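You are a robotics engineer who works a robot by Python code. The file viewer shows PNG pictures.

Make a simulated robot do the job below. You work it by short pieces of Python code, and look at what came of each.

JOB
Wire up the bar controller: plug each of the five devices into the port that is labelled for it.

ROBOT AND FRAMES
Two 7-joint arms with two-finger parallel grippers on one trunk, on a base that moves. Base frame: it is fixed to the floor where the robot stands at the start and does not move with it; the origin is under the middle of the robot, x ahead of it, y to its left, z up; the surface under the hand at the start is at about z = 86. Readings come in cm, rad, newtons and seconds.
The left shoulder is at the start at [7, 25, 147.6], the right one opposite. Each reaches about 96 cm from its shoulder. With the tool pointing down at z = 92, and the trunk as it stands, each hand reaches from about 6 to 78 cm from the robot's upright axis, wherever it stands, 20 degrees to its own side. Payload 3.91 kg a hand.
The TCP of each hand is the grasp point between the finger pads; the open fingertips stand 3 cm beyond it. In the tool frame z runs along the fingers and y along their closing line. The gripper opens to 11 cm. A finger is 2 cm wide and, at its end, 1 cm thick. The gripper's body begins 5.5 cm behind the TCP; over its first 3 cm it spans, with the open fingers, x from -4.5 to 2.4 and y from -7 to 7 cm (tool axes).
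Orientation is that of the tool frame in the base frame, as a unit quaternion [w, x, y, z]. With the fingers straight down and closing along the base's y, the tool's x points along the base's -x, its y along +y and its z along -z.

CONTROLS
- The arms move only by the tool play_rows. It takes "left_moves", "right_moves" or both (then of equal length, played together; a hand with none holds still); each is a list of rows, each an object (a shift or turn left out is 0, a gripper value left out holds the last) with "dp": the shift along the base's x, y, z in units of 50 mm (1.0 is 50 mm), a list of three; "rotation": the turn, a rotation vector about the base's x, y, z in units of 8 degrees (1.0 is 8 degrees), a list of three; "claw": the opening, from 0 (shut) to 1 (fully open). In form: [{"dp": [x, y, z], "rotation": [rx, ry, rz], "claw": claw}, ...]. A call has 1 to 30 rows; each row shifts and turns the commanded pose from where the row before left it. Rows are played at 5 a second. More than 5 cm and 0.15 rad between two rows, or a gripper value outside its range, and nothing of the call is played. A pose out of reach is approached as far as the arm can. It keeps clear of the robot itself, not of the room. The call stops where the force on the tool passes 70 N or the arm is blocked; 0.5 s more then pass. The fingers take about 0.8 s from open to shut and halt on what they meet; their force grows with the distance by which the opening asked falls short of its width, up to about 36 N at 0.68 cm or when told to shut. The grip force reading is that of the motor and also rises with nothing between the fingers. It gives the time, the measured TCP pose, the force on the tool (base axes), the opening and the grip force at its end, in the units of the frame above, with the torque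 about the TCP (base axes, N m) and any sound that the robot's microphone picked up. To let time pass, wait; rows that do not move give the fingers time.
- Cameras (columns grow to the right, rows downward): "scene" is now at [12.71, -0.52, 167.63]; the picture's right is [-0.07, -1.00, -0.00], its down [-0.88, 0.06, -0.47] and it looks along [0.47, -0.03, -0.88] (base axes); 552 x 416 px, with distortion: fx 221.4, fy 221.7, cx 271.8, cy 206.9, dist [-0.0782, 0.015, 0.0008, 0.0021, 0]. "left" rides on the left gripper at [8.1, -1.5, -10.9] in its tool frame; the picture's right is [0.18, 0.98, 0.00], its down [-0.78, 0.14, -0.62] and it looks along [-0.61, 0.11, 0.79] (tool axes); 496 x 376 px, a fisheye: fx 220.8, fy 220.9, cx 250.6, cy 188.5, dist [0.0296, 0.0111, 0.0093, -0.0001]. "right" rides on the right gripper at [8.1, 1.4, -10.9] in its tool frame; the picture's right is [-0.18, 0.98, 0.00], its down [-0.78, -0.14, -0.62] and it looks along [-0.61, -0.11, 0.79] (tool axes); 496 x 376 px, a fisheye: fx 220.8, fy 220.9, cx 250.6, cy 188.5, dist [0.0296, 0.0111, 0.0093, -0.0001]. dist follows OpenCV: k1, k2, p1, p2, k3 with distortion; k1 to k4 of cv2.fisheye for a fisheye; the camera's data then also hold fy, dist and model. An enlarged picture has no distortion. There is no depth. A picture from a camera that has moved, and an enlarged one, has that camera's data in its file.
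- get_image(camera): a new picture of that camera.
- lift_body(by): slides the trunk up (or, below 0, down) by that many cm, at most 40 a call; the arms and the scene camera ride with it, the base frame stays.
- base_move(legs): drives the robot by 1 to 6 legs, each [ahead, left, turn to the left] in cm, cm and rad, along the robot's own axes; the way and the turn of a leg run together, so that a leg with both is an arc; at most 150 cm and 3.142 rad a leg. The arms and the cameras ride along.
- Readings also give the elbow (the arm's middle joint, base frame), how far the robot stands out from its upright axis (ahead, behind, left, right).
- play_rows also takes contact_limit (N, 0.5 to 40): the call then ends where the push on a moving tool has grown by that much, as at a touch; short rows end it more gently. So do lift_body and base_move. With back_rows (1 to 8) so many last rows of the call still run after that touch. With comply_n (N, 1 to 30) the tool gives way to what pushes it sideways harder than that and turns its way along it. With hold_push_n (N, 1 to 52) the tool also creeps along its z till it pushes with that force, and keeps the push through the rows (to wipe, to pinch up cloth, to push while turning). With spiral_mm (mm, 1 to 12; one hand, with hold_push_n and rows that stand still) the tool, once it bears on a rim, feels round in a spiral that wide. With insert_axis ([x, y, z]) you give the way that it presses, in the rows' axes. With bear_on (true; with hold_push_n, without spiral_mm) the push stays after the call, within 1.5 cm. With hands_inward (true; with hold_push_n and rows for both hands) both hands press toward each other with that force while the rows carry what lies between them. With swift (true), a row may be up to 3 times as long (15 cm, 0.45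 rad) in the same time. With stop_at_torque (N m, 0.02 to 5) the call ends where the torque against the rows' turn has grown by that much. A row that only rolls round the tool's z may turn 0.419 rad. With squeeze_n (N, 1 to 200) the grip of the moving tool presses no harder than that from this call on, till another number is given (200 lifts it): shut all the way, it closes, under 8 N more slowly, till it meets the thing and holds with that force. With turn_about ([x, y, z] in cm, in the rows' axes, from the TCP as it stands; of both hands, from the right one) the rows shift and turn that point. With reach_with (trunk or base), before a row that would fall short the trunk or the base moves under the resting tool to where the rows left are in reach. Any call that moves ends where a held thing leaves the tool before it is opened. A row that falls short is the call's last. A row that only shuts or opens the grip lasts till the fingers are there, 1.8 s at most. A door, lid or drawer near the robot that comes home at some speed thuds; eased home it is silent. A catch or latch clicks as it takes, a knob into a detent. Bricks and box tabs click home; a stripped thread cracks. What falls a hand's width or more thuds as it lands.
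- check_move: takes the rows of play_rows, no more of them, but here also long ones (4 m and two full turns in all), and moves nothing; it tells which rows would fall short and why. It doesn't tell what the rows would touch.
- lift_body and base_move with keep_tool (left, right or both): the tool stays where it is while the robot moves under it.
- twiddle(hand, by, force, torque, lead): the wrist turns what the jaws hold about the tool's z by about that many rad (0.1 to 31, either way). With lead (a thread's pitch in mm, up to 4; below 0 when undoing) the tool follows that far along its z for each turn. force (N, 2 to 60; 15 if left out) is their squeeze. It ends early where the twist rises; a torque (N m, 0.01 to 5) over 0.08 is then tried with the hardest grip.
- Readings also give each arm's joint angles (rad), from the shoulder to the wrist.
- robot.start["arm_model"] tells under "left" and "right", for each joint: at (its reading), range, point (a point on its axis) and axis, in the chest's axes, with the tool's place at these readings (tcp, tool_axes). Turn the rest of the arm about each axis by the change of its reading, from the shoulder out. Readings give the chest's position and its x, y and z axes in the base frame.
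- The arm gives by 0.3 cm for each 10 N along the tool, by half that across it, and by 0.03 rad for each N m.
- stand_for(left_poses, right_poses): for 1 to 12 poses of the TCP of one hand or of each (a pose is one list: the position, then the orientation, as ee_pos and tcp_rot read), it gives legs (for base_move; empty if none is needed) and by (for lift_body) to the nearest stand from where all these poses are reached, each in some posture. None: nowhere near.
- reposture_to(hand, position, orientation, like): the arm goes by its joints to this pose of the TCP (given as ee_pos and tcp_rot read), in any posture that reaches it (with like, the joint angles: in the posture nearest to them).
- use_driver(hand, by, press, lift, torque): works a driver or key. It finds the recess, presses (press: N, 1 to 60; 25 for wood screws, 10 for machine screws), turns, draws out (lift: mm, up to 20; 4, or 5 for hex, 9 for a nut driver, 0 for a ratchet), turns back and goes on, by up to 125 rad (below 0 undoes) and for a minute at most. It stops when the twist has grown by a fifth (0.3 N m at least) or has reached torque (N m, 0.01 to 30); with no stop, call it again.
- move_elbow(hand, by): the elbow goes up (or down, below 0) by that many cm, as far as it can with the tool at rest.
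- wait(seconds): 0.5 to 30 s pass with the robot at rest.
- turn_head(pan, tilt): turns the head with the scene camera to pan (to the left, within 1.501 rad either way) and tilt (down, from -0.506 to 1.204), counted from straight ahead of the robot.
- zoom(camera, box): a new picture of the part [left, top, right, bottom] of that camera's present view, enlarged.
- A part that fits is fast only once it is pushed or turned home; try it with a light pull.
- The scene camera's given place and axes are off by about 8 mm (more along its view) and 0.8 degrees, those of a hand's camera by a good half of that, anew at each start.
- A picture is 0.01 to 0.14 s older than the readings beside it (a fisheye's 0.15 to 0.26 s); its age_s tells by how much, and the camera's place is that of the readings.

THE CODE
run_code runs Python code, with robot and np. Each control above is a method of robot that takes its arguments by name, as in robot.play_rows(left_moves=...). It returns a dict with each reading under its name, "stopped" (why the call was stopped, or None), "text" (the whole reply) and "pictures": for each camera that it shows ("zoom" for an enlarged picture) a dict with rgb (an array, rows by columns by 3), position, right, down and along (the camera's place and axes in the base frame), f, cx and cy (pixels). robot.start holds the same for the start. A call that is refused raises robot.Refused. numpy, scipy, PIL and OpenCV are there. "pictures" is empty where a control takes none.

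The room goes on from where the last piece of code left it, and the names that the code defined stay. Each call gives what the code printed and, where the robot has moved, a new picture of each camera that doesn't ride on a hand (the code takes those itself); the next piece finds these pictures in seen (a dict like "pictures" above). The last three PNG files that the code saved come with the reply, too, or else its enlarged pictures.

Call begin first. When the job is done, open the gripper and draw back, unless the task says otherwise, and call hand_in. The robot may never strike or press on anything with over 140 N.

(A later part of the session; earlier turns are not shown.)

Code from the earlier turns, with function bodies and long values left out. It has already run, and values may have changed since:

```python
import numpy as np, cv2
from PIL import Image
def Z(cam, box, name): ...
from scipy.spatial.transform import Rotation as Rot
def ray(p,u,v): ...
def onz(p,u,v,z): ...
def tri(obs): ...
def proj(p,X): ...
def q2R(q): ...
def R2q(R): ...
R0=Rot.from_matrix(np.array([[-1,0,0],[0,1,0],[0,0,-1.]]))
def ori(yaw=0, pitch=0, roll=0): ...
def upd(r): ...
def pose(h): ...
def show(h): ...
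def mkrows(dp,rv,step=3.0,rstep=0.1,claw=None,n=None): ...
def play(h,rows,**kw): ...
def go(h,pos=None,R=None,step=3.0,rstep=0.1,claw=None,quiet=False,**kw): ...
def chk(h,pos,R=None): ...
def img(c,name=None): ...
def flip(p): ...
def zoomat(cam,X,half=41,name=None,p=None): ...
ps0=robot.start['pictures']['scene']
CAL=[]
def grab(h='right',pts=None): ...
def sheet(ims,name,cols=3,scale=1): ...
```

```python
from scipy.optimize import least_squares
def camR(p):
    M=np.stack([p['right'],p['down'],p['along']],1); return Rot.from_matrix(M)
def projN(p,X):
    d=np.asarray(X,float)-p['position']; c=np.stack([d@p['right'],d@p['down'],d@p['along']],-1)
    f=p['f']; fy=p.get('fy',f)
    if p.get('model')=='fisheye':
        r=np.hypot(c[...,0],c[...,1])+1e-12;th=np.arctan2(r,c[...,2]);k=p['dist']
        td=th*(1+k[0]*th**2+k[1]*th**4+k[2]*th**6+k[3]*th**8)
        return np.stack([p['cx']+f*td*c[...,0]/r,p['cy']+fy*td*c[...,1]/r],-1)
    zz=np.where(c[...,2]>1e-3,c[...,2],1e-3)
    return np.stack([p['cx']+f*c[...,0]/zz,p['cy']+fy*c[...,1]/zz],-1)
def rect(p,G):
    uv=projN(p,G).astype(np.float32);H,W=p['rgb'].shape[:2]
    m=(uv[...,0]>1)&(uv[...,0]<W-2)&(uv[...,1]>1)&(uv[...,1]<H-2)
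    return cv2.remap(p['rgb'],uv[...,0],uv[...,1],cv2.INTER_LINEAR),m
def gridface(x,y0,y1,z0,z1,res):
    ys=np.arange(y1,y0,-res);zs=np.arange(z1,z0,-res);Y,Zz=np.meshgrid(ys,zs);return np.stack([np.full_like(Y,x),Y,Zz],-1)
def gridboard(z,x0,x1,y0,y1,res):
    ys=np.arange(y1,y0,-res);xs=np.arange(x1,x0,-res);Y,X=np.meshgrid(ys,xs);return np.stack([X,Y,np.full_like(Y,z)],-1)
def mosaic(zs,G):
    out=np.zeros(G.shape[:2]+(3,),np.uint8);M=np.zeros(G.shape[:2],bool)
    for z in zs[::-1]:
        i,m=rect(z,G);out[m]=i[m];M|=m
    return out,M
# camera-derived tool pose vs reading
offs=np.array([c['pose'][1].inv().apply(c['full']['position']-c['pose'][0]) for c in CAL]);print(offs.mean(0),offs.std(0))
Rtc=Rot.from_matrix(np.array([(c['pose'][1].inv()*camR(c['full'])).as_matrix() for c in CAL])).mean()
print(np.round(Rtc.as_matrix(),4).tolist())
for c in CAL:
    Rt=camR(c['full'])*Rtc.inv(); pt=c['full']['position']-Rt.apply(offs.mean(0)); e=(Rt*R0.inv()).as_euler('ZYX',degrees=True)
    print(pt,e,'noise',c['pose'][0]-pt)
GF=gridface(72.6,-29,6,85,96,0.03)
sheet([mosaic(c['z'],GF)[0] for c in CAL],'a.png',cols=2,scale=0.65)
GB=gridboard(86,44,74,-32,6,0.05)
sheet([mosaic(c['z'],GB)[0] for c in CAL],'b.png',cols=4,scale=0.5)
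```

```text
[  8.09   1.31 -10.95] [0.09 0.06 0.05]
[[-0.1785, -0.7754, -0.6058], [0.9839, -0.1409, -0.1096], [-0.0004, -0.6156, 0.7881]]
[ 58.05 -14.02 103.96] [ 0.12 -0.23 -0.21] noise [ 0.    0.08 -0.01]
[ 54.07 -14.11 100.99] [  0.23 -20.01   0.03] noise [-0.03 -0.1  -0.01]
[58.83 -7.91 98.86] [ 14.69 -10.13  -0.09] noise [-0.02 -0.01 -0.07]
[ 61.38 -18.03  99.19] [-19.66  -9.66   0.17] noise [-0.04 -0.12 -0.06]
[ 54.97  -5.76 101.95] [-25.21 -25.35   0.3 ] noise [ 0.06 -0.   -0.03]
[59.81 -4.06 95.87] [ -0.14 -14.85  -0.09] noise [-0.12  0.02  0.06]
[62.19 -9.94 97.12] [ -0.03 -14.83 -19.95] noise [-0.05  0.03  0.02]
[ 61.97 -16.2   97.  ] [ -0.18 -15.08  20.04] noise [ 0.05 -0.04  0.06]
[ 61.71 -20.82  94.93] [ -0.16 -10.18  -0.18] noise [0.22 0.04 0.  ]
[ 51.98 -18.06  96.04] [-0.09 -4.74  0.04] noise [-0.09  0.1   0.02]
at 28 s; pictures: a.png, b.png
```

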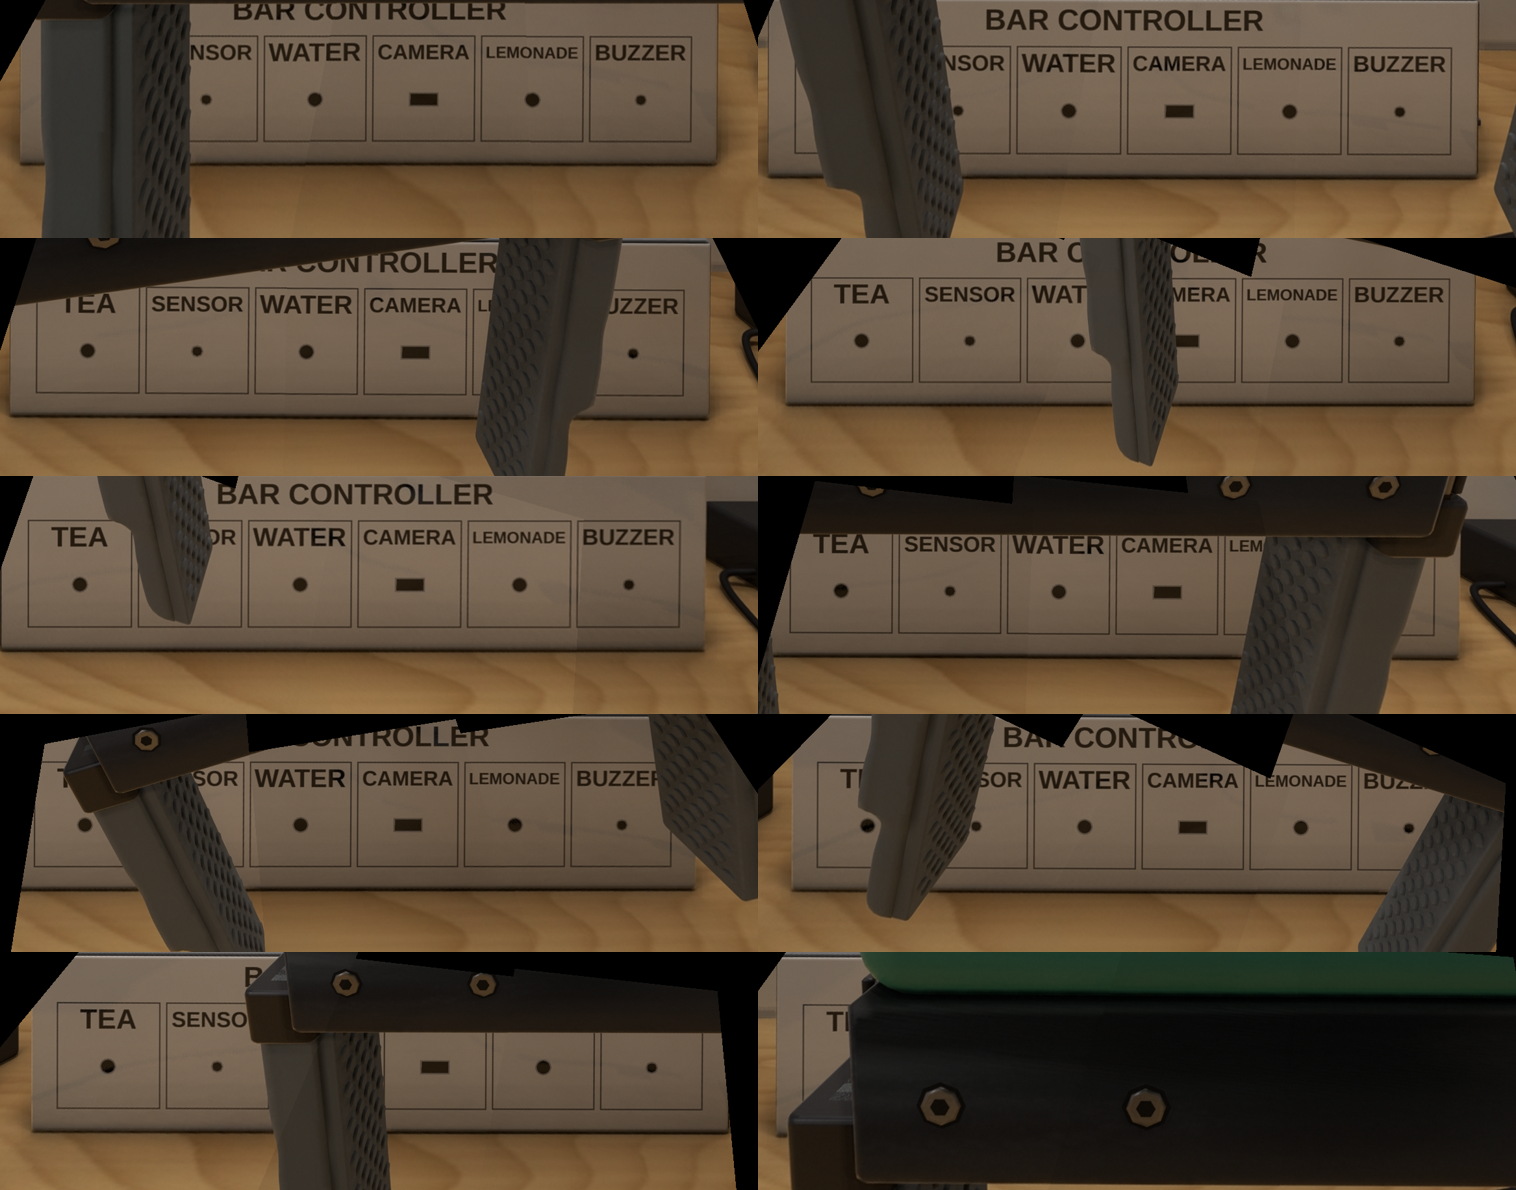

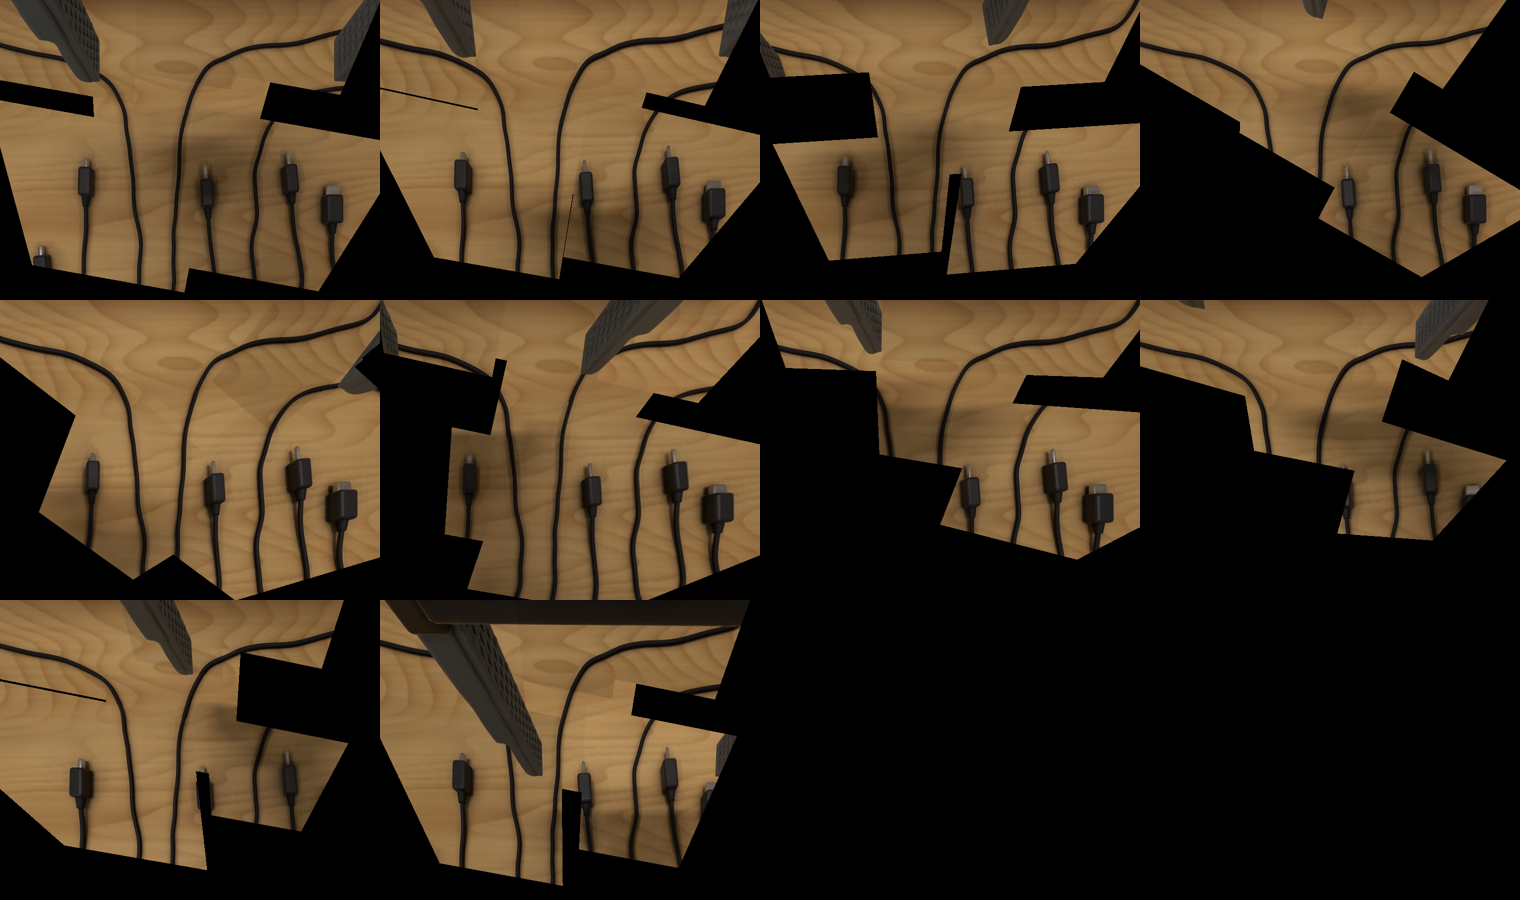

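```python
OFF=offs.mean(0)
HE={'right':np.zeros(6),'left':np.zeros(6)}
def cor(p,he):
    # apply correction he=(rotvec in cam axes, shift in cam axes)
    Rc=camR(p);M=(Rc*Rot.from_rotvec(he[:3])).as_matrix();q=dict(p)
    q['position']=np.array(p['position'])+Rc.apply(he[3:]);q['right'],q['down'],q['along']=M[:,0],M[:,1],M[:,2];return q
def corz(z,he):
    # z is a flipped picture
    s=np.array([-1,-1,1,-1,-1,1.]);return cor(z,he*s)
def hp(i,s1=1.0,s2=8):
    g=np.log(cv2.cvtColor(i,cv2.COLOR_RGB2GRAY).astype(np.float32)+8);return cv2.GaussianBlur(g,(0,0),s1)-cv2.GaussianBlur(g,(0,0),s2)
def subpix(Rm):
    _,mx,_,(x,y)=cv2.minMaxLoc(Rm)
    if x==0 or y==0 or x==Rm.shape[1]-1 or y==Rm.shape[0]-1: return None
    dx=0.5*(Rm[y,x-1]-Rm[y,x+1])/(Rm[y,x-1]-2*Rm[y,x]+Rm[y,x+1]);dy=0.5*(Rm[y-1,x]-Rm[y+1,x])/(Rm[y-1,x]-2*Rm[y,x]+Rm[y+1,x])
    return x+dx,y+dy,mx
def bil(G,x,y):
    return G[0,0]+(G[0,1]-G[0,0])*x+(G[1,0]-G[0,0])*y
def tracks(views,G,he,ref,centers,hw,sr,thr,woodonly=False):
    ms=[mosaic([corz(z,he) for z in c['z']],G) for c in views]
    H=[hp(m[0]) for m in ms]; 
    Ms=[cv2.erode(m[1].astype(np.uint8),np.ones((11,11),np.uint8))>0 for m in ms]
    if woodonly:
        Ms=[M&(cv2.erode((m[0][...,0].astype(int)-m[0][...,2]>30).astype(np.uint8),np.ones((17,17),np.uint8))>0) for M,m in zip(Ms,ms)]
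    T=[]
    for (cx,cy) in centers:
        rs=[k for k in ref if cy-hw>=0 and cx-hw>=0 and Ms[k][cy-hw:cy+hw+1,cx-hw:cx+hw+1].shape==(2*hw+1,2*hw+1) and Ms[k][cy-hw:cy+hw+1,cx-hw:cx+hw+1].all()]
        if not rs: continue
        t=H[rs[0]][cy-hw:cy+hw+1,cx-hw:cx+hw+1]
        gx,gy=np.gradient(t);ev=np.linalg.eigvalsh([[np.sum(gx*gx),np.sum(gx*gy)],[np.sum(gx*gy),np.sum(gy*gy)]])
        if ev[0]/ev[1]<0.25: continue
        tr=[]
        for k in range(len(views)):
            x0=max(0,cx-hw-sr);y0=max(0,cy-hw-sr)
            s=H[k][y0:cy+hw+sr+1,x0:cx+hw+sr+1]
            m=subpix(cv2.matchTemplate(s,t,cv2.TM_CCOEFF_NORMED))
            if m is None or m[2]<thr: continue
            x,y=x0+m[0]+hw,y0+m[1]+hw
            if not Ms[k][int(y)-hw:int(y)+hw+1,int(x)-hw:int(x)+hw+1].all(): continue
            X=bil(G,x,y);f=cor(views[k]['full'],he);d=camR(f).inv().apply(X-f['position'])
            tr.append((k,d/np.linalg.norm(d)))
        if len(tr)>=4: T.append((bil(G,cx,cy),tr))
    return T
def BA(views,T,he0,sp=0.03,sr=0.001,so=0.0007):
    n=len(views);Rs=[camR(c['full']) for c in views];Ps=[np.array(c['full']['position']) for c in views]
    ii=np.array([i for i,t in enumerate(T) for _ in t[1]]);kk=np.array([k for t in T for k,_ in t[1]]);dd=np.array([d for t in T for _,d in t[1]])
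    def cams(x):
        he=x[:6];e=x[6:6+6*n].reshape(n,6)
        RR=np.array([(Rs[k]*Rot.from_rotvec(he[:3]+e[k,:3])).as_matrix() for k in range(n)]);PP=np.array([Ps[k]+Rs[k].apply(he[3:]+e[k,3:]) for k in range(n)]);return RR,PP,e
    def pts(RR,PP):
        D=np.einsum('nij,nj->ni',RR[kk],dd);M=np.eye(3)-D[:,:,None]*D[:,None,:]
        A=np.zeros((len(T),3,3));b=np.zeros((len(T),3));np.add.at(A,ii,M);np.add.at(b,ii,np.einsum('nij,nj->ni',M,PP[kk]))
        X=np.linalg.solve(A,b[...,None])[...,0];v=X[ii]-PP[kk];v/=np.linalg.norm(v,axis=1)[:,None];return X,v-D
    def res(x):
        RR,PP,e=cams(x);X,r=pts(RR,PP);r=r/so
        w=1/np.sqrt(np.sqrt(1+np.sum(r*r,1)/2))
        return np.concatenate([(r*w[:,None]).ravel(),(e[:,:3]/sr).ravel(),(e[:,3:]/sp).ravel(),x[:3]/0.01,x[3:6]/0.5])
    x0=np.concatenate([he0,np.zeros(6*n)]);s=least_squares(res,x0,x_scale='jac')
    RR,PP,e=cams(s.x);X,r=pts(RR,PP);C=np.linalg.inv(s.jac.T@s.jac)
    print('he',np.degrees(s.x[:3]),s.x[3:6],'sd',np.degrees(np.sqrt(np.diag(C)[:3])),np.sqrt(np.diag(C)[3:6]),'median res mrad',np.median(np.linalg.norm(r,axis=1))*1e3)
    print('pose err rms',np.degrees(e[:,:3]).std(0),e[:,3:].std(0))
    return s.x[:6],X,e
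he=np.zeros(6);xf=74;zb=86
for it in range(3):
    GF=gridface(xf,-29,6,85,96,0.03);GB=gridboard(zb,44,74,-32,6,0.05)
    cf=[(x,y) for x in range(60,1120,45) for y in range(70,260,45)]
    TF=tracks(CAL,GF,he,[4,2,1],cf,34,35 if it==0 else 15,0.85)
    cb=[(x,y) for x in range(40,740,25) for y in range(40,580,25)]
    TB=tracks(CAL,GB,he,[0,1,2,4,8],cb,26,20 if it==0 else 8,0.8,True)
    he,X,e=BA(CAL,TF+TB,he)
    xf=np.median(X[:len(TF),0]);zb=np.median(X[len(TF):,2]);print(len(TF),len(TB),xf,zb)
XF=X[:len(TF)];XB=X[len(TF):]
print('face',np.linalg.lstsq(np.c_[np.ones(len(XF)),XF[:,1]+11,XF[:,2]-89],XF[:,0],rcond=None)[0].tolist())
print('board',np.linalg.lstsq(np.c_[np.ones(len(XB)),XB[:,0]-60,XB[:,1]+11],XB[:,2],rcond=None)[0].tolist(),XB[:,2].std())
HE['right']=he
sheet([mosaic([corz(z,he) for z in c['z']],GF)[0] for c in CAL[:9]],'a.png',cols=2,scale=0.65)
```

```text
he [ 0.2  -0.48 -0.22] [ 0.07 -0.31 -0.29] sd [0.08 0.08 0.1 ] [0.05 0.06 0.06] median res mrad 0.18139058237263528
pose err rms [0.06 0.05 0.06] [0.03 0.04 0.03]
60 47 73.92986219245287 86.04835985719143
he [ 0.2  -0.49 -0.25] [ 0.07 -0.33 -0.28] sd [0.08 0.08 0.1 ] [0.05 0.06 0.06] median res mrad 0.16584107592673686
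pose err rms [0.06 0.05 0.06] [0.03 0.04 0.03]
54 44 73.92009148597757 86.04627600719826
he [ 0.2  -0.48 -0.23] [ 0.07 -0.33 -0.27] sd [0.08 0.08 0.1 ] [0.05 0.06 0.06] median res mrad 0.17837342256212263
pose err rms [0.06 0.05 0.06] [0.03 0.04 0.03]
55 43 73.91879581190058 86.03546375182572
face [73.88804382384804, -0.0005964984301524336, 0.011477969860971122]
board [86.05627789841034, -0.003203234253512135, -0.0014880641450415533] 0.029615165169697047
at 28 s; pictures: a.png
```

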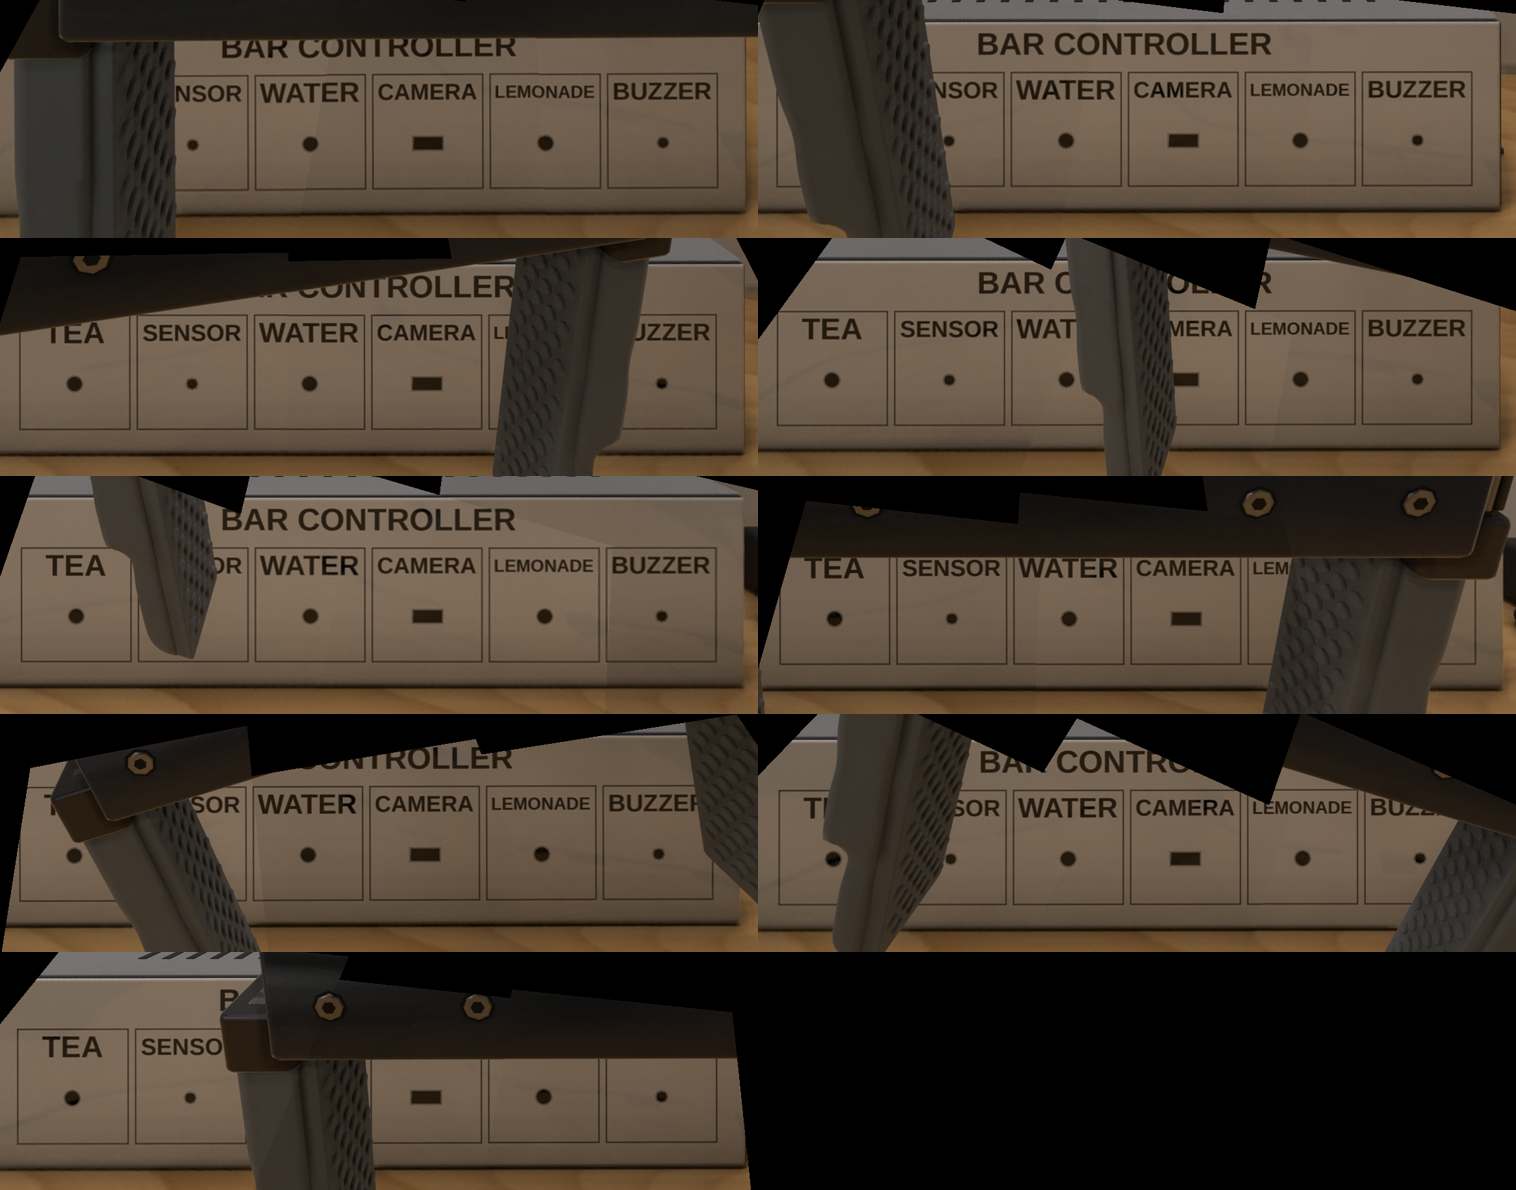

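```python
XFACE=73.9;ZB=86.05
def cview(c,k=None,extra=None):
    h=HE[c['h']]+(0 if extra is None else extra); return [corz(z,h) for z in c['z']]
names=['TEA','SENSOR','WATER','CAMERA','LEMONADE','BUZZER']
def holecent(zs,y,z=89.45,w=1.0,res=0.01):
    G=gridface(XFACE,y-w,y+w,z-0.8,z+0.8,res);i,m=mosaic(zs,G)
    if not m.all(): return None
    g=cv2.GaussianBlur(cv2.cvtColor(i,cv2.COLOR_RGB2GRAY).astype(np.float32),(0,0),1.5)
    bg=np.percentile(g,70);b=(g<0.62*bg).astype(np.uint8)
    n,lab,st,ce=cv2.connectedComponentsWithStats(b)
    if n!=2: return None
    x0,y0,ww,hh,a=st[1]
    if x0==0 or y0==0 or x0+ww==b.shape[1] or y0+hh==b.shape[0]: return None
    return bil(G,*ce[1]),ww*res,hh*res
PORT={}
for j,n in enumerate(names):
    L=[holecent(cview(c,extra=e[k]),2.54-5.41*j) for k,c in enumerate(CAL)];L=[l for l in L if l is not None]
    P=np.array([l[0] for l in L]);PORT[n]=np.median(P,0);print(n,len(L),np.round(PORT[n],3).tolist(),P.std(0),np.median([l[1:] for l in L],0))
go('right',[53,-20,95],ori(0,0,0),claw=0.3)
play('right',[{'claw':0.3}]*3)
cA=grab(pts=[([56,-23,86.6],30),([53.5,-27.3,86.6],30),([55,-14.7,86.6],30),([53,-20,92.5],50)])
sheet([z['rgb'] for z in cA['z']],'a.png',cols=2)
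img('right','right.png')
```

```text
TEA 5 [73.9, 2.545, 89.397] [0.   0.01 0.01] [0.7 0.7]
SENSOR 4 [73.9, -2.87, 89.405] [0.   0.   0.01] [0.49 0.48]
WATER 7 [73.9, -8.285, 89.409] [0.   0.01 0.01] [0.7  0.69]
CAMERA 8 [73.9, -13.702, 89.414] [0. 0. 0.] [1.37 0.61]
LEMONADE 7 [73.9, -19.109, 89.424] [0.   0.   0.01] [0.71 0.69]
BUZZER 7 [73.9, -24.52, 89.432] [0. 0. 0.] [0.5  0.49]
right pos [ 53.   -20.23  95.11] yaw,pitch,roll [0.23 0.34 0.23] F [1.4, -0.7, -0.4] M [0.0, 0.0, 0.0] w 3.33 gf 0.1 stop None t 28.8
at 30 s; pictures: scene, a.png, right.png
```

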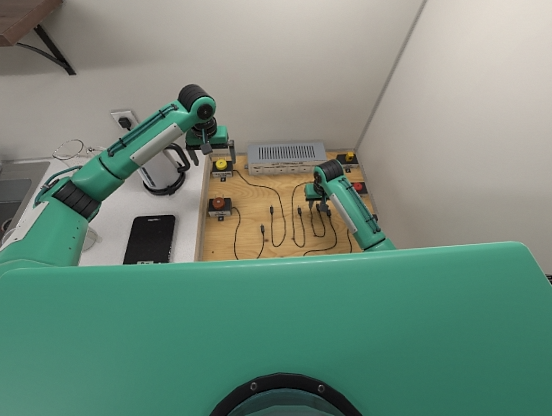

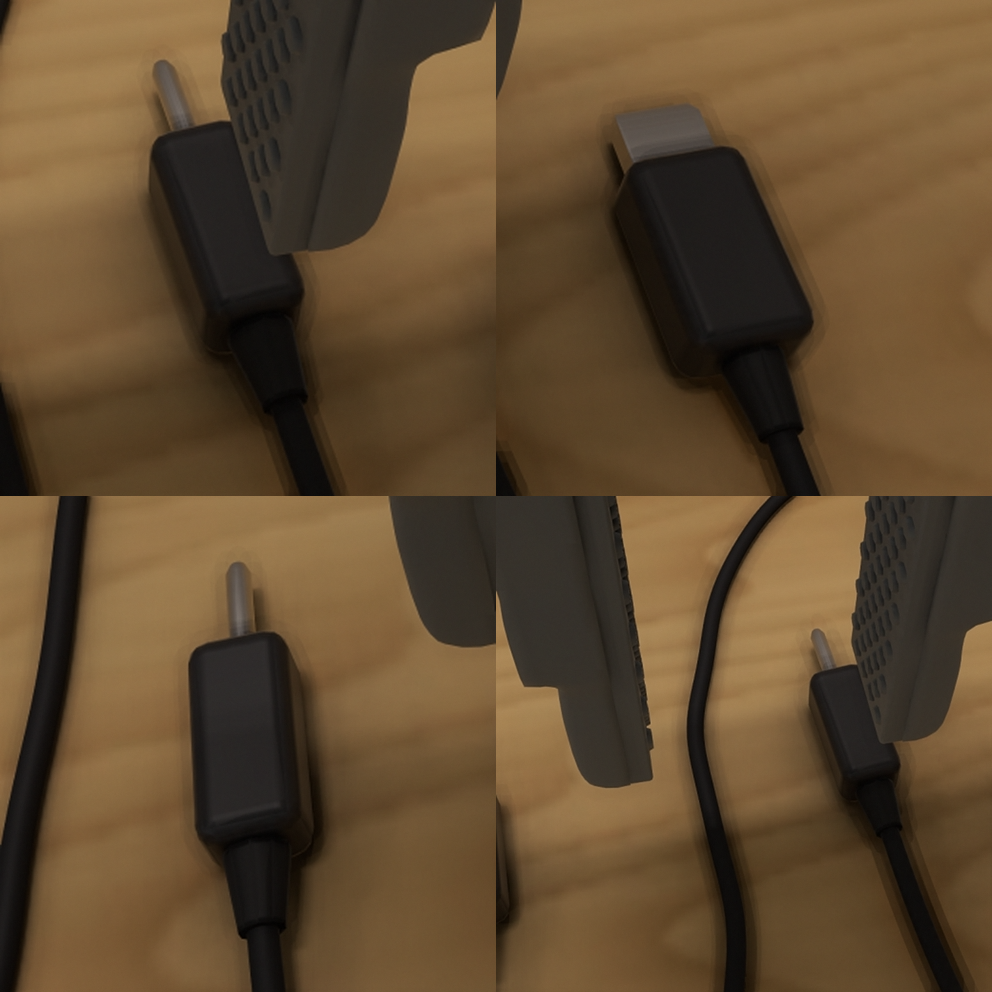

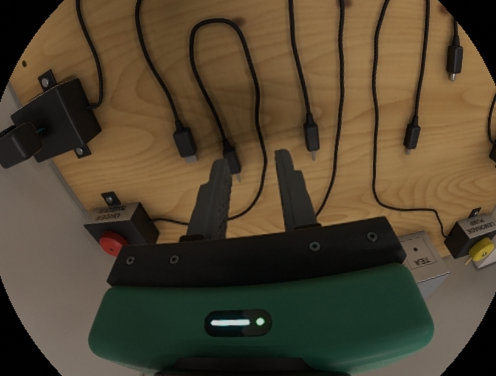

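```python
PL={'BUZZER':[56,-23],'CAMERA':[53.5,-27.3],'SENSOR':[55,-14.7],'LEMONADE':[56,-2.6],'TEA':[47,1]}
go('right',[62,-25.5,95.5],ori(0,0,0))
cB=grab(pts=[([56,-23,86.6],32),([53.5,-27.3,86.6],32),([55,-14.7,86.6],32)])
go('right',[62,-15.5,95.5],ori(0,0,0))
cC=grab(pts=[([56,-23,86.6],32),([53.5,-27.3,86.6],32),([55,-14.7,86.6],32),([56,-2.6,86.6],32)])
def topview(c,xy,z,res=0.015,hx=4,hy=2.25,grid=True):
    G=gridboard(z,xy[0]-hx,xy[0]+hx,xy[1]-hy,xy[1]+hy,res);zs=cview(c)
    # best zoom first
    def sc(zz):
        u=projN(zz,np.array([xy[0],xy[1],z]));return np.hypot(u[0]-248,u[1]-248)
    zs=sorted(zs,key=sc);i,m=mosaic(zs,G)
    i=(255*(i/255.)**0.6).astype(np.uint8)
    if grid:
        for x in np.arange(np.ceil(xy[0]-hx),xy[0]+hx):
            r=int(round((xy[0]+hx-x)/res));cv2.line(i,(0,r),(12,r),(0,0,255),1);cv2.putText(i,'%d'%x,(14,r+4),0,0.4,(0,0,255),1)
        for y in np.arange(np.ceil(xy[1]-hy),xy[1]+hy):
            cc=int(round((xy[1]+hy-y)/res));cv2.line(i,(cc,0),(cc,12),(0,0,255),1);cv2.putText(i,'%d'%y,(cc-10,24),0,0.4,(0,0,255),1)
    return i
sheet([topview(c,PL[n],86.65) for n in ['BUZZER','SENSOR'] for c in [cA,cB,cC,CAL[5],CAL[4]]],'a.png',cols=5)
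sheet([topview(c,PL[n],86.65) for n in ['CAMERA'] for c in [cA,cB,cC,CAL[5],CAL[4]]]+[topview(c,PL['LEMONADE'],86.65) for c in [cC,CAL[5],CAL[4],CAL[8],CAL[9]]],'b.png',cols=5)
```

```text
right pos [ 62.   -25.37  95.35] yaw,pitch,roll [ 0.34 -0.34 -0.11] F [0.5, -0.2, -0.8] M [-0.02, -0.01, 0.02] w 3.33 gf 0.0 stop None t 31.8
right pos [ 62.06 -15.69  95.7 ] yaw,pitch,roll [-0.23  0.11  0.11] F [0.4, -0.4, 0.6] M [0.0, -0.01, -0.01] w 3.33 gf 0.0 stop None t 34.1
at 35 s; pictures: scene, a.png, b.png
```

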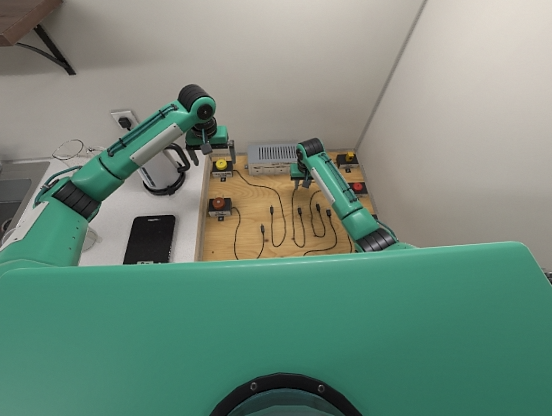

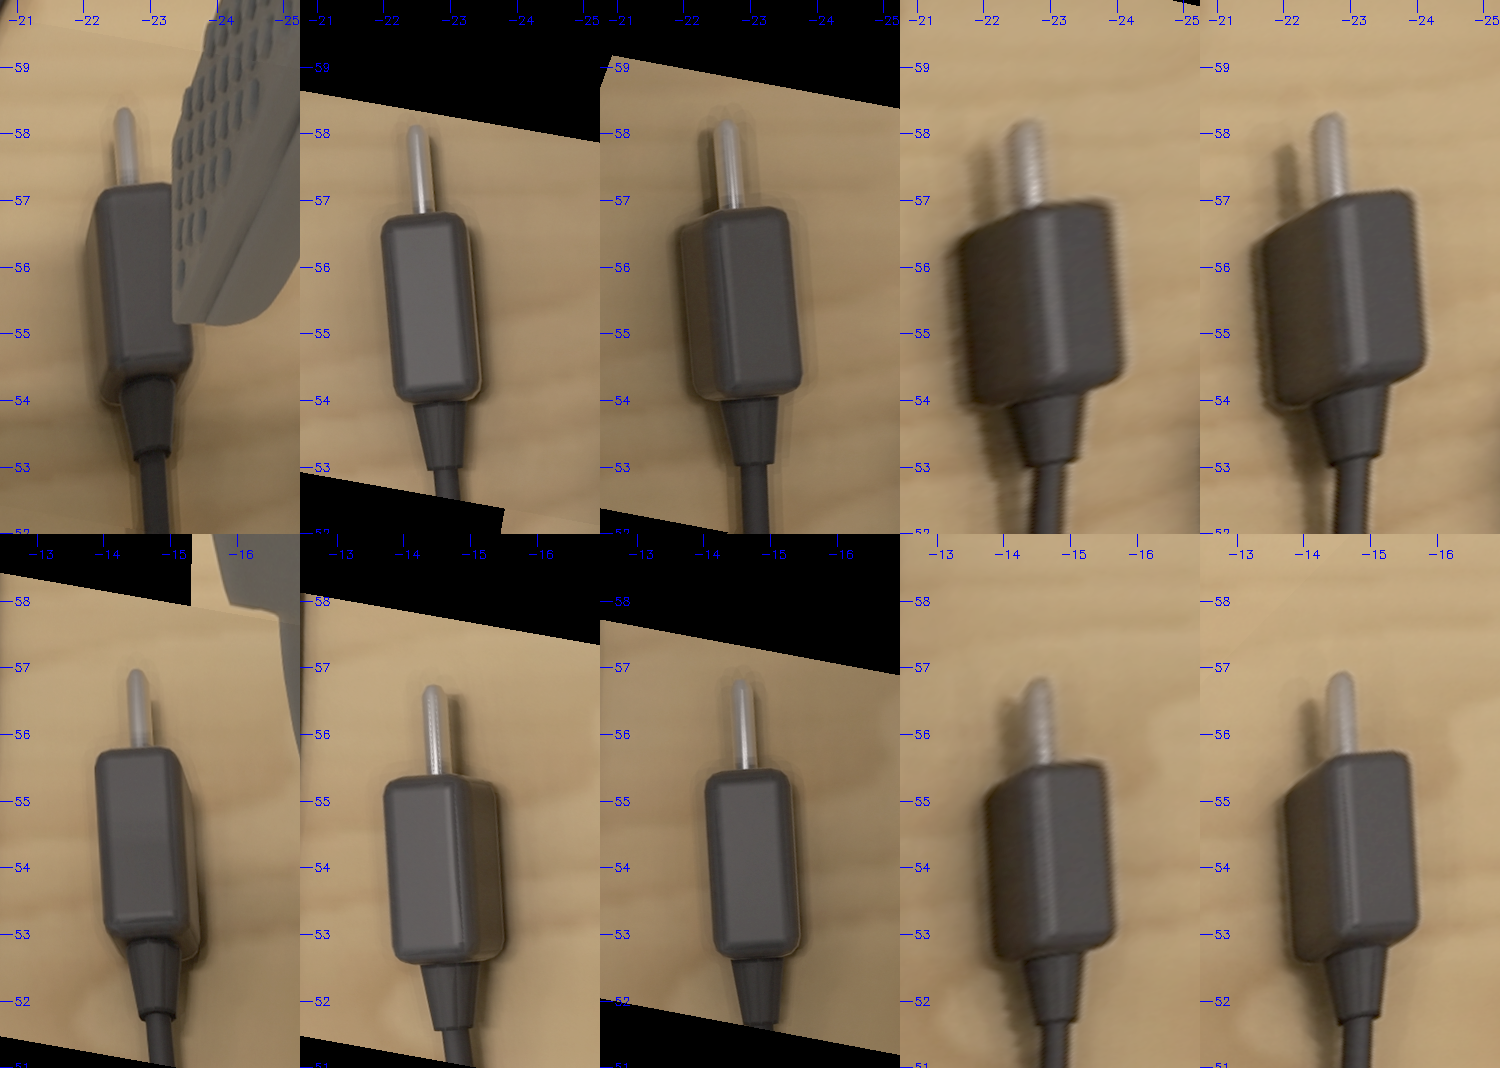

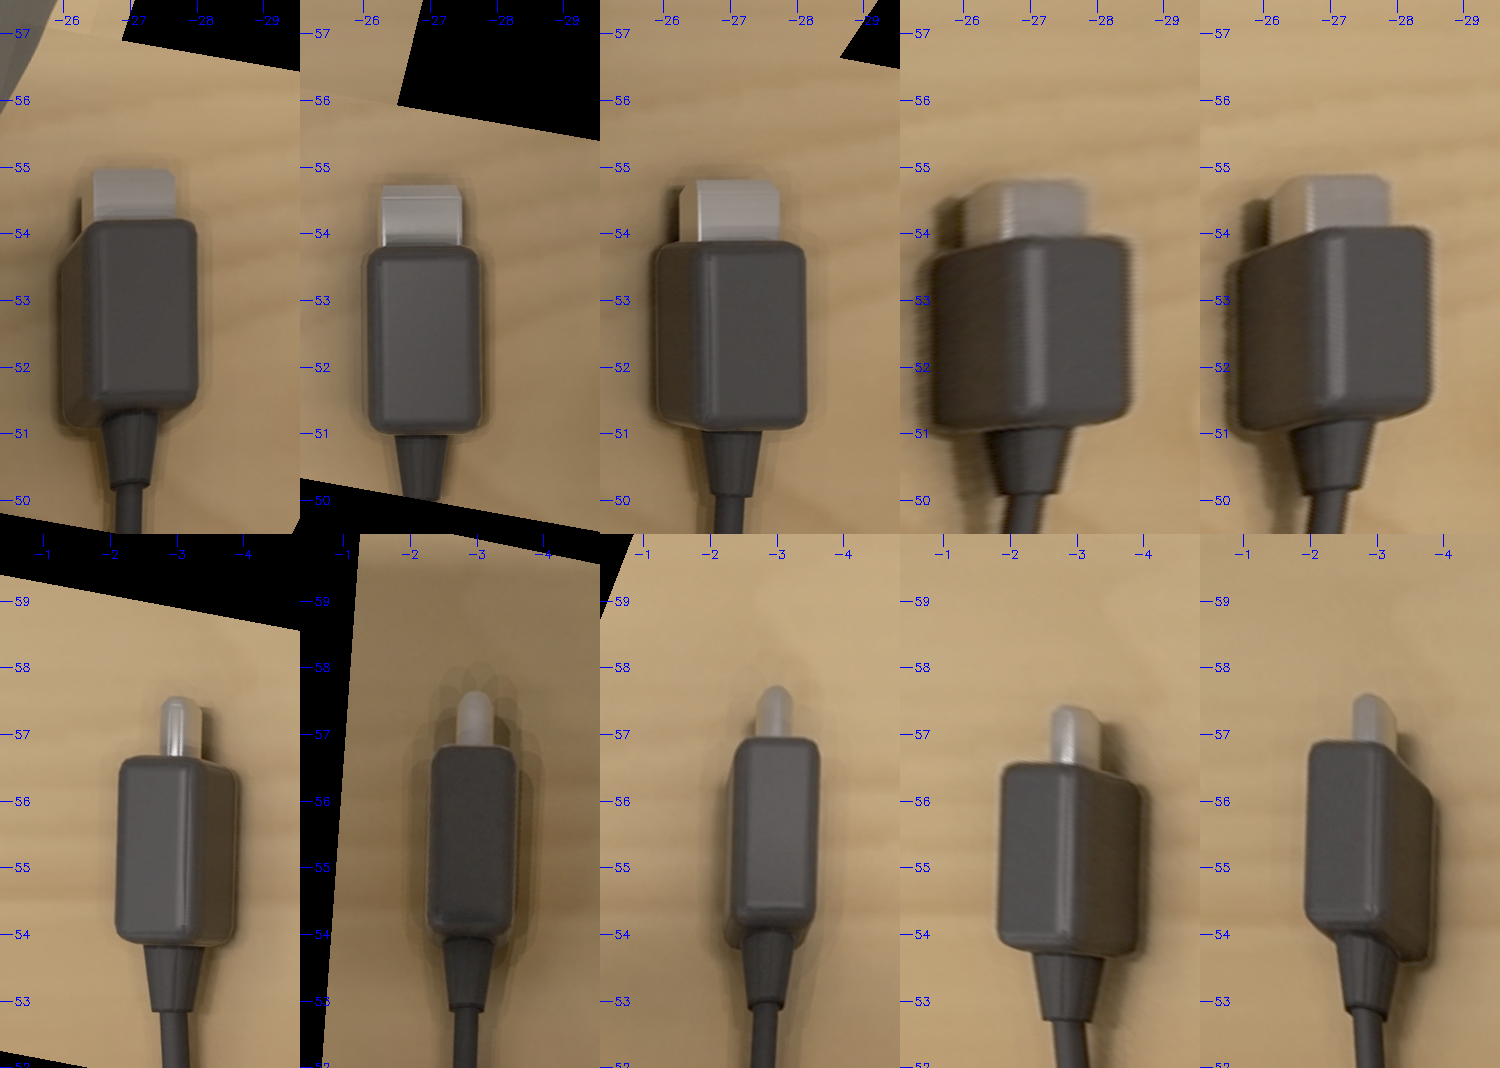

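```python
def tripanel(xy,obs,z=86.65,res=0.015,hx=4,hy=2.25):
    A=np.zeros((3,3));b=np.zeros(3)
    for c,(u,v) in obs:
        X=np.array([xy[0]+hx-v*res,xy[1]+hy-u*res,z]);o=cor(c['full'],HE[c['h']])['position'];d=(X-o)/np.linalg.norm(X-o);M=np.eye(3)-np.outer(d,d);A+=M;b+=M@o
    return np.linalg.solve(A,b)
V=[cA,cB,cC,CAL[5],CAL[4]]
print('buz',tripanel(PL['BUZZER'],zip(V,[(124,107),(116,125),(127,118),(126,119),(129,112)])),tripanel(PL['BUZZER'],zip(V,[(152,455),(145,470),(155,464),(149,462),(155,459)])))
print('sen',tripanel(PL['SENSOR'],zip(V,[(136,135),(133,150),(142,145),(139,144),(141,137)])),tripanel(PL['SENSOR'],zip(V,[(157,482),(154,496),(161,490),(158,488),(158,486)])))
V2=[cC,CAL[5],CAL[4],CAL[8],CAL[9]]
print('lem',tripanel(PL['LEMONADE'],zip(V2,[(179,162),(176,156),(175,151),(173,171),(173,160)])),tripanel(PL['LEMONADE'],zip(V2,[(173,478),(166,477),(165,472),(167,487),(167,479)])))
def plugframe(c,yaw): 
    a=np.radians(yaw);return np.array([np.cos(a),np.sin(a),0])
ctr=np.array([55.42,-22.82,0]);yaw=4.5
g=ctr-0.25*plugframe(ctr,yaw)
go('right',[g[0],g[1],95],ori(yaw),claw=0.22)
go('right',[g[0],g[1],91.3],ori(yaw),step=1.5)
c1=grab(pts=[([55.6,-22.8,87],45)])
sheet([c1['z'][0]['rgb'],topview(c1,[55.5,-22.8],86.75)],'a.png',cols=2)
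```

```text
buz [ 58.17 -22.53  86.83] [ 53.04 -22.96  86.77]
sen [ 56.82 -14.51  86.77] [ 51.66 -14.81  86.73]
lem [57.56 -2.99 86.72] [52.82 -2.86 86.64]
right pos [ 55.13 -22.76  95.04] yaw,pitch,roll [ 4.7  -0.23 -0.11] F [0.0, -1.2, -0.4] M [-0.03, -0.01, 0.01] w 2.43 gf 0.0 stop None t 36.4
right pos [ 55.31 -22.76  91.38] yaw,pitch,roll [ 4.24  0.1  -0.35] F [0.4, -0.3, -0.8] M [0.01, -0.01, 0.02] w 2.43 gf 0.1 stop None t 37.4
at 38 s; pictures: scene, a.png
```

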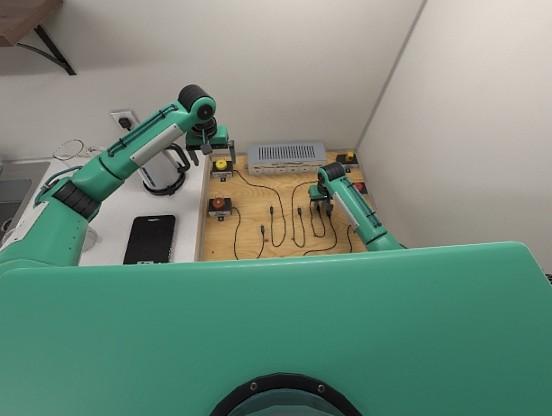

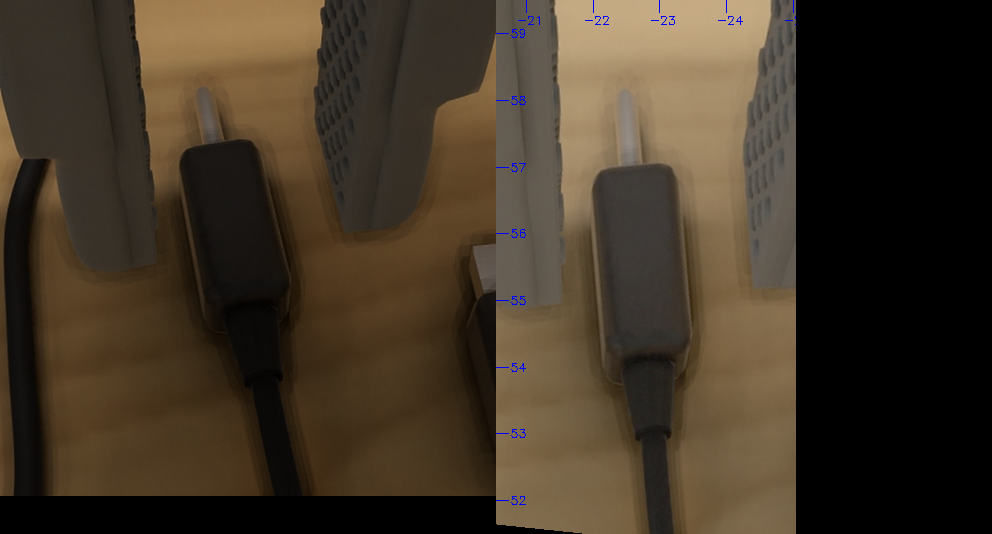

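```python
def toolpose(c):
    f=c['full'];Rt=camR(f)*Rtc.inv();return np.array(f['position'])-Rt.apply(OFF),Rt
pt,Rt=toolpose(c1);z=cview(c1)[0]
for s in (1,-1):
    for x in (1,-1): print(s,x,projN(z,pt+Rt.apply([x,s*1.215,3])))
def toolray(c,k,u,v):
    pt,Rt=toolpose(c);o,d=ray(cview(c)[k],u,v);return Rt.inv().apply(o-pt),Rt.inv().apply(d)
for uv in [(156,263),(345,231)]:
    o,d=toolray(c1,0,*uv);print(o,o+d*(3-o[2])/d[2])
def rel(h,dp=(0,0,0),rv=(0,0,0),step=3.0,claw=None,n=None,quiet=False,**kw):
    r=play(h,mkrows(dp,np.radians(rv),step,claw=claw,n=n),**kw)
    if not quiet or r['stopped']: show(h)
    return r
rel('right',[-0.1,-0.05,-1.6],step=0.8,contact_limit=5)
r=rel('right',[0,0,-1.2],step=0.1,contact_limit=3)
print(r['text'])
```

```text
1 1 [157.44 266.24]
1 -1 [139.17 144.78]
-1 1 [333.21 238.33]
-1 -1 [302.85 120.88]
[  8.5    1.45 -10.96] [0.95 1.23 3.  ]
[  8.5    1.45 -10.96] [ 0.92 -1.4   3.  ]
right pos [ 55.03 -22.91  89.71] yaw,pitch,roll [ 4.24  0.1  -0.35] F [-0.3, -0.1, -0.1] M [0.01, -0.01, 0.02] w 2.43 gf 0.2 stop None t 39.4
right pos [ 55.14 -22.86  88.94] yaw,pitch,roll [ 4.24  0.1  -0.35] F [0.4, 0.2, 0.7] M [0.03, 0.03, 0.01] w 2.43 gf 0.2 stop stopped in row 9 (right hand): the force on the tool changed by as much as was asked; the commanded pose now lies on the row's line, as far along as the tool got t 41.6
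t: 41.6
left_ee_pos: [59.46, 15.36, 116.49]
left_tcp_rot: [-0.001, 0.0, 1.0, 0.0]
left_ft_force: [-0.8, 0.5, 0.1]
left_moment: [-0.01, 0.02, 0.0]
left_gripper_width: 10.99
left_grip_force: 0.2
left_joint angles: [0.977, 0.541, -1.056, 1.682, 1.082, -1.782, 0.956]
left_elbow: [36.75, 43.82, 128.82]
right_ee_pos: [55.14, -22.86, 88.94]
right_tcp_rot: [0.001, -0.037, 0.999, -0.003]
right_ft_force: [0.4, 0.2, 0.7]
right_moment: [0.03, 0.03, 0.01]
right_gripper_width: 2.43
right_grip_force: 0.2
right_joint angles: [0.291, 0.281, -0.443, 1.384, 0.367, -1.539, 0.288]
right_elbow: [19.9, -35.41, 111.34]
right joints allow a turn about the tool's z of: [2.269, -3.84]
trunk travel left (down, up): [-91.2, 2.8]
robot x, y, heading: [-0.24, 0.06, 0.004]
stands out: [65.0, 29.0, 52.5, 43.1]
chest position: [0.51, 0.06, 147.63]
chest axes: [[1.0, 0.0001, -0.0037], [-0.0001, 1.0, -0.0002], [0.0037, 0.0002, 1.0]]
head pan, tilt: [-0.066, 1.077]
stopped in row 9 (right hand): the force on the tool changed by as much as was asked; the commanded pose now lies on the row's line, as far along as the tool got
at 42 s; pictures: scene
```

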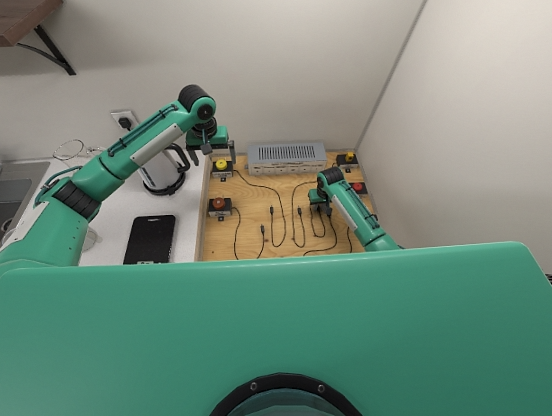

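```python
rel('right',[0,0,0.15])
def handpic(h='right',half=45,X=(-0.8,0,2.3)):
    p,R=pose(h);return grab(h,pts=[(p+R.apply(X),half)])
c2=handpic()
print(toolpose(c2)[0])
r=play('right',[{'claw':0.17},{'claw':0.14},{'claw':0.12},{'claw':0.10},{'claw':0.08},{'claw':0.0},{'claw':0.0}]);show('right')
c3=handpic();show('right');print(toolpose(c3)[0])
def gam(i,g=0.6): return (255*(i/255.)**g).astype(np.uint8)
sheet([gam(c2['z'][0]['rgb']),gam(c3['z'][0]['rgb']),topview(c3,[55.5,-22.8],86.75)],'a.png',cols=3)
```

```text
right pos [ 55.04 -22.9   89.11] yaw,pitch,roll [ 4.24  0.1  -0.35] F [-0.1, 0.7, -0.2] M [0.01, -0.01, -0.01] w 2.43 gf 0.0 stop None t 42.2
[ 55.07 -22.94  89.21]
right pos [ 55.04 -22.85  89.14] yaw,pitch,roll [ 4.13 -0.12 -0.22] F [0.7, -0.1, -0.1] M [-0.02, 0.0, 0.03] w 1.15 gf 33.4 stop None t 45.0
right pos [ 55.04 -22.85  89.14] yaw,pitch,roll [ 4.13 -0.12 -0.22] F [-0.4, 1.0, 0.7] M [-0.01, -0.01, 0.04] w 1.15 gf 33.5 stop None t 46.0
[ 55.02 -22.67  89.18]
at 46 s; pictures: scene, a.png
```

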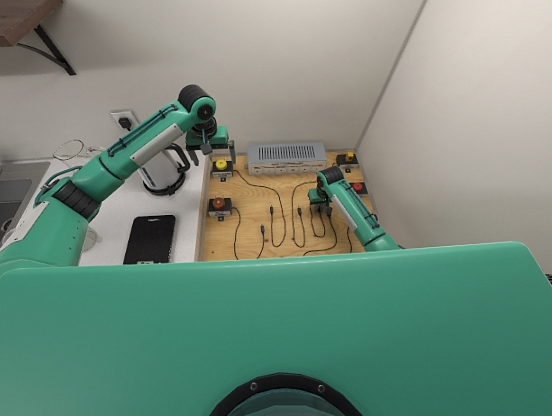

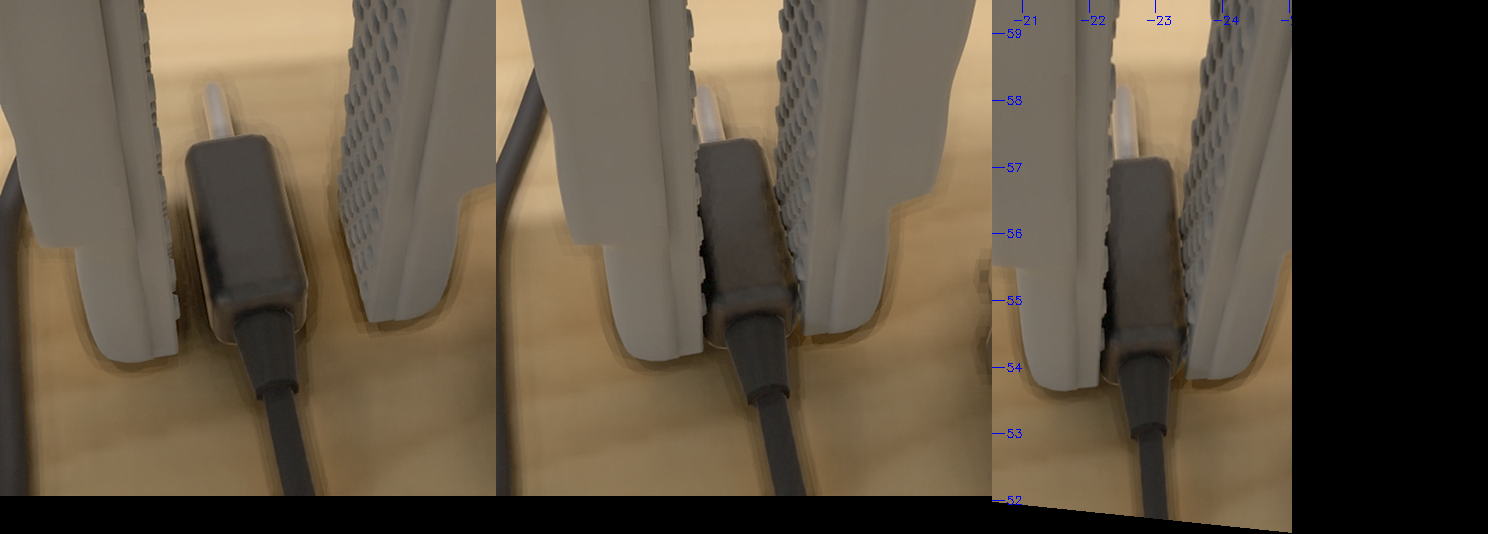

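```python
def intool(c,k=0):
    # picture k of capture c, with its pose in the tool frame (free of reading noise)
    z=c['z'][k];q=dict(z);M=(Rtc).as_matrix()
    q['position']=OFF.copy();q['right']=-M[:,0];q['down']=-M[:,1];q['along']=M[:,2]
    return corz(q,HE['right'])
def toolview(c,k=0,zt=2.42,res=0.01):
    xs=np.arange(-4,3,res);ys=np.arange(1.6,-1.6,-res);Y,X=np.meshgrid(ys,xs);G=np.stack([X,Y,np.full_like(X,zt)],-1)
    i,m=rect(intool(c,k),G);i=gam(i)
    for x in range(-4,3):
        r=int(round((x+4)/res));cv2.line(i,(0,r),(15,r),(0,0,255),1);cv2.putText(i,'%d'%x,(16,r+4),0,0.4,(0,0,255),1)
    cv2.line(i,(160,0),(160,30),(255,0,0),1);cv2.line(i,(160,670),(160,700),(255,0,0),1)
    return i
rel('right',[0,0,3.2],step=0.8)
c4=handpic()
go('right',[69.3,-24.52,91.85],ori(0),step=1.2,contact_limit=8)
p,R=pose('right')
c5=grab(pts=[(p+R.apply([-0.8,0,2.3]),45),(PORT['BUZZER']+[0,0,0],20),(PORT['BUZZER']+[0,0,1],75)])
sheet([toolview(c3),toolview(c4),toolview(c5)],'a.png',cols=3)
sheet([gam(z['rgb']) for z in c5['z']],'b.png',cols=3)
```

```text
right pos [ 55.03 -22.87  92.44] yaw,pitch,roll [ 4.13 -0.12 -0.22] F [-0.5, 0.4, -0.5] M [-0.01, 0.01, -0.03] w 1.15 gf 34.0 stop None t 47.2
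right pos [ 69.38 -24.67  91.7 ] yaw,pitch,roll [0.23 0.46 0.23] F [0.3, 0.0, 0.3] M [0.03, 0.01, -0.01] w 1.15 gf 33.8 stop None t 54.5
at 56 s; pictures: scene, a.png, b.png
```

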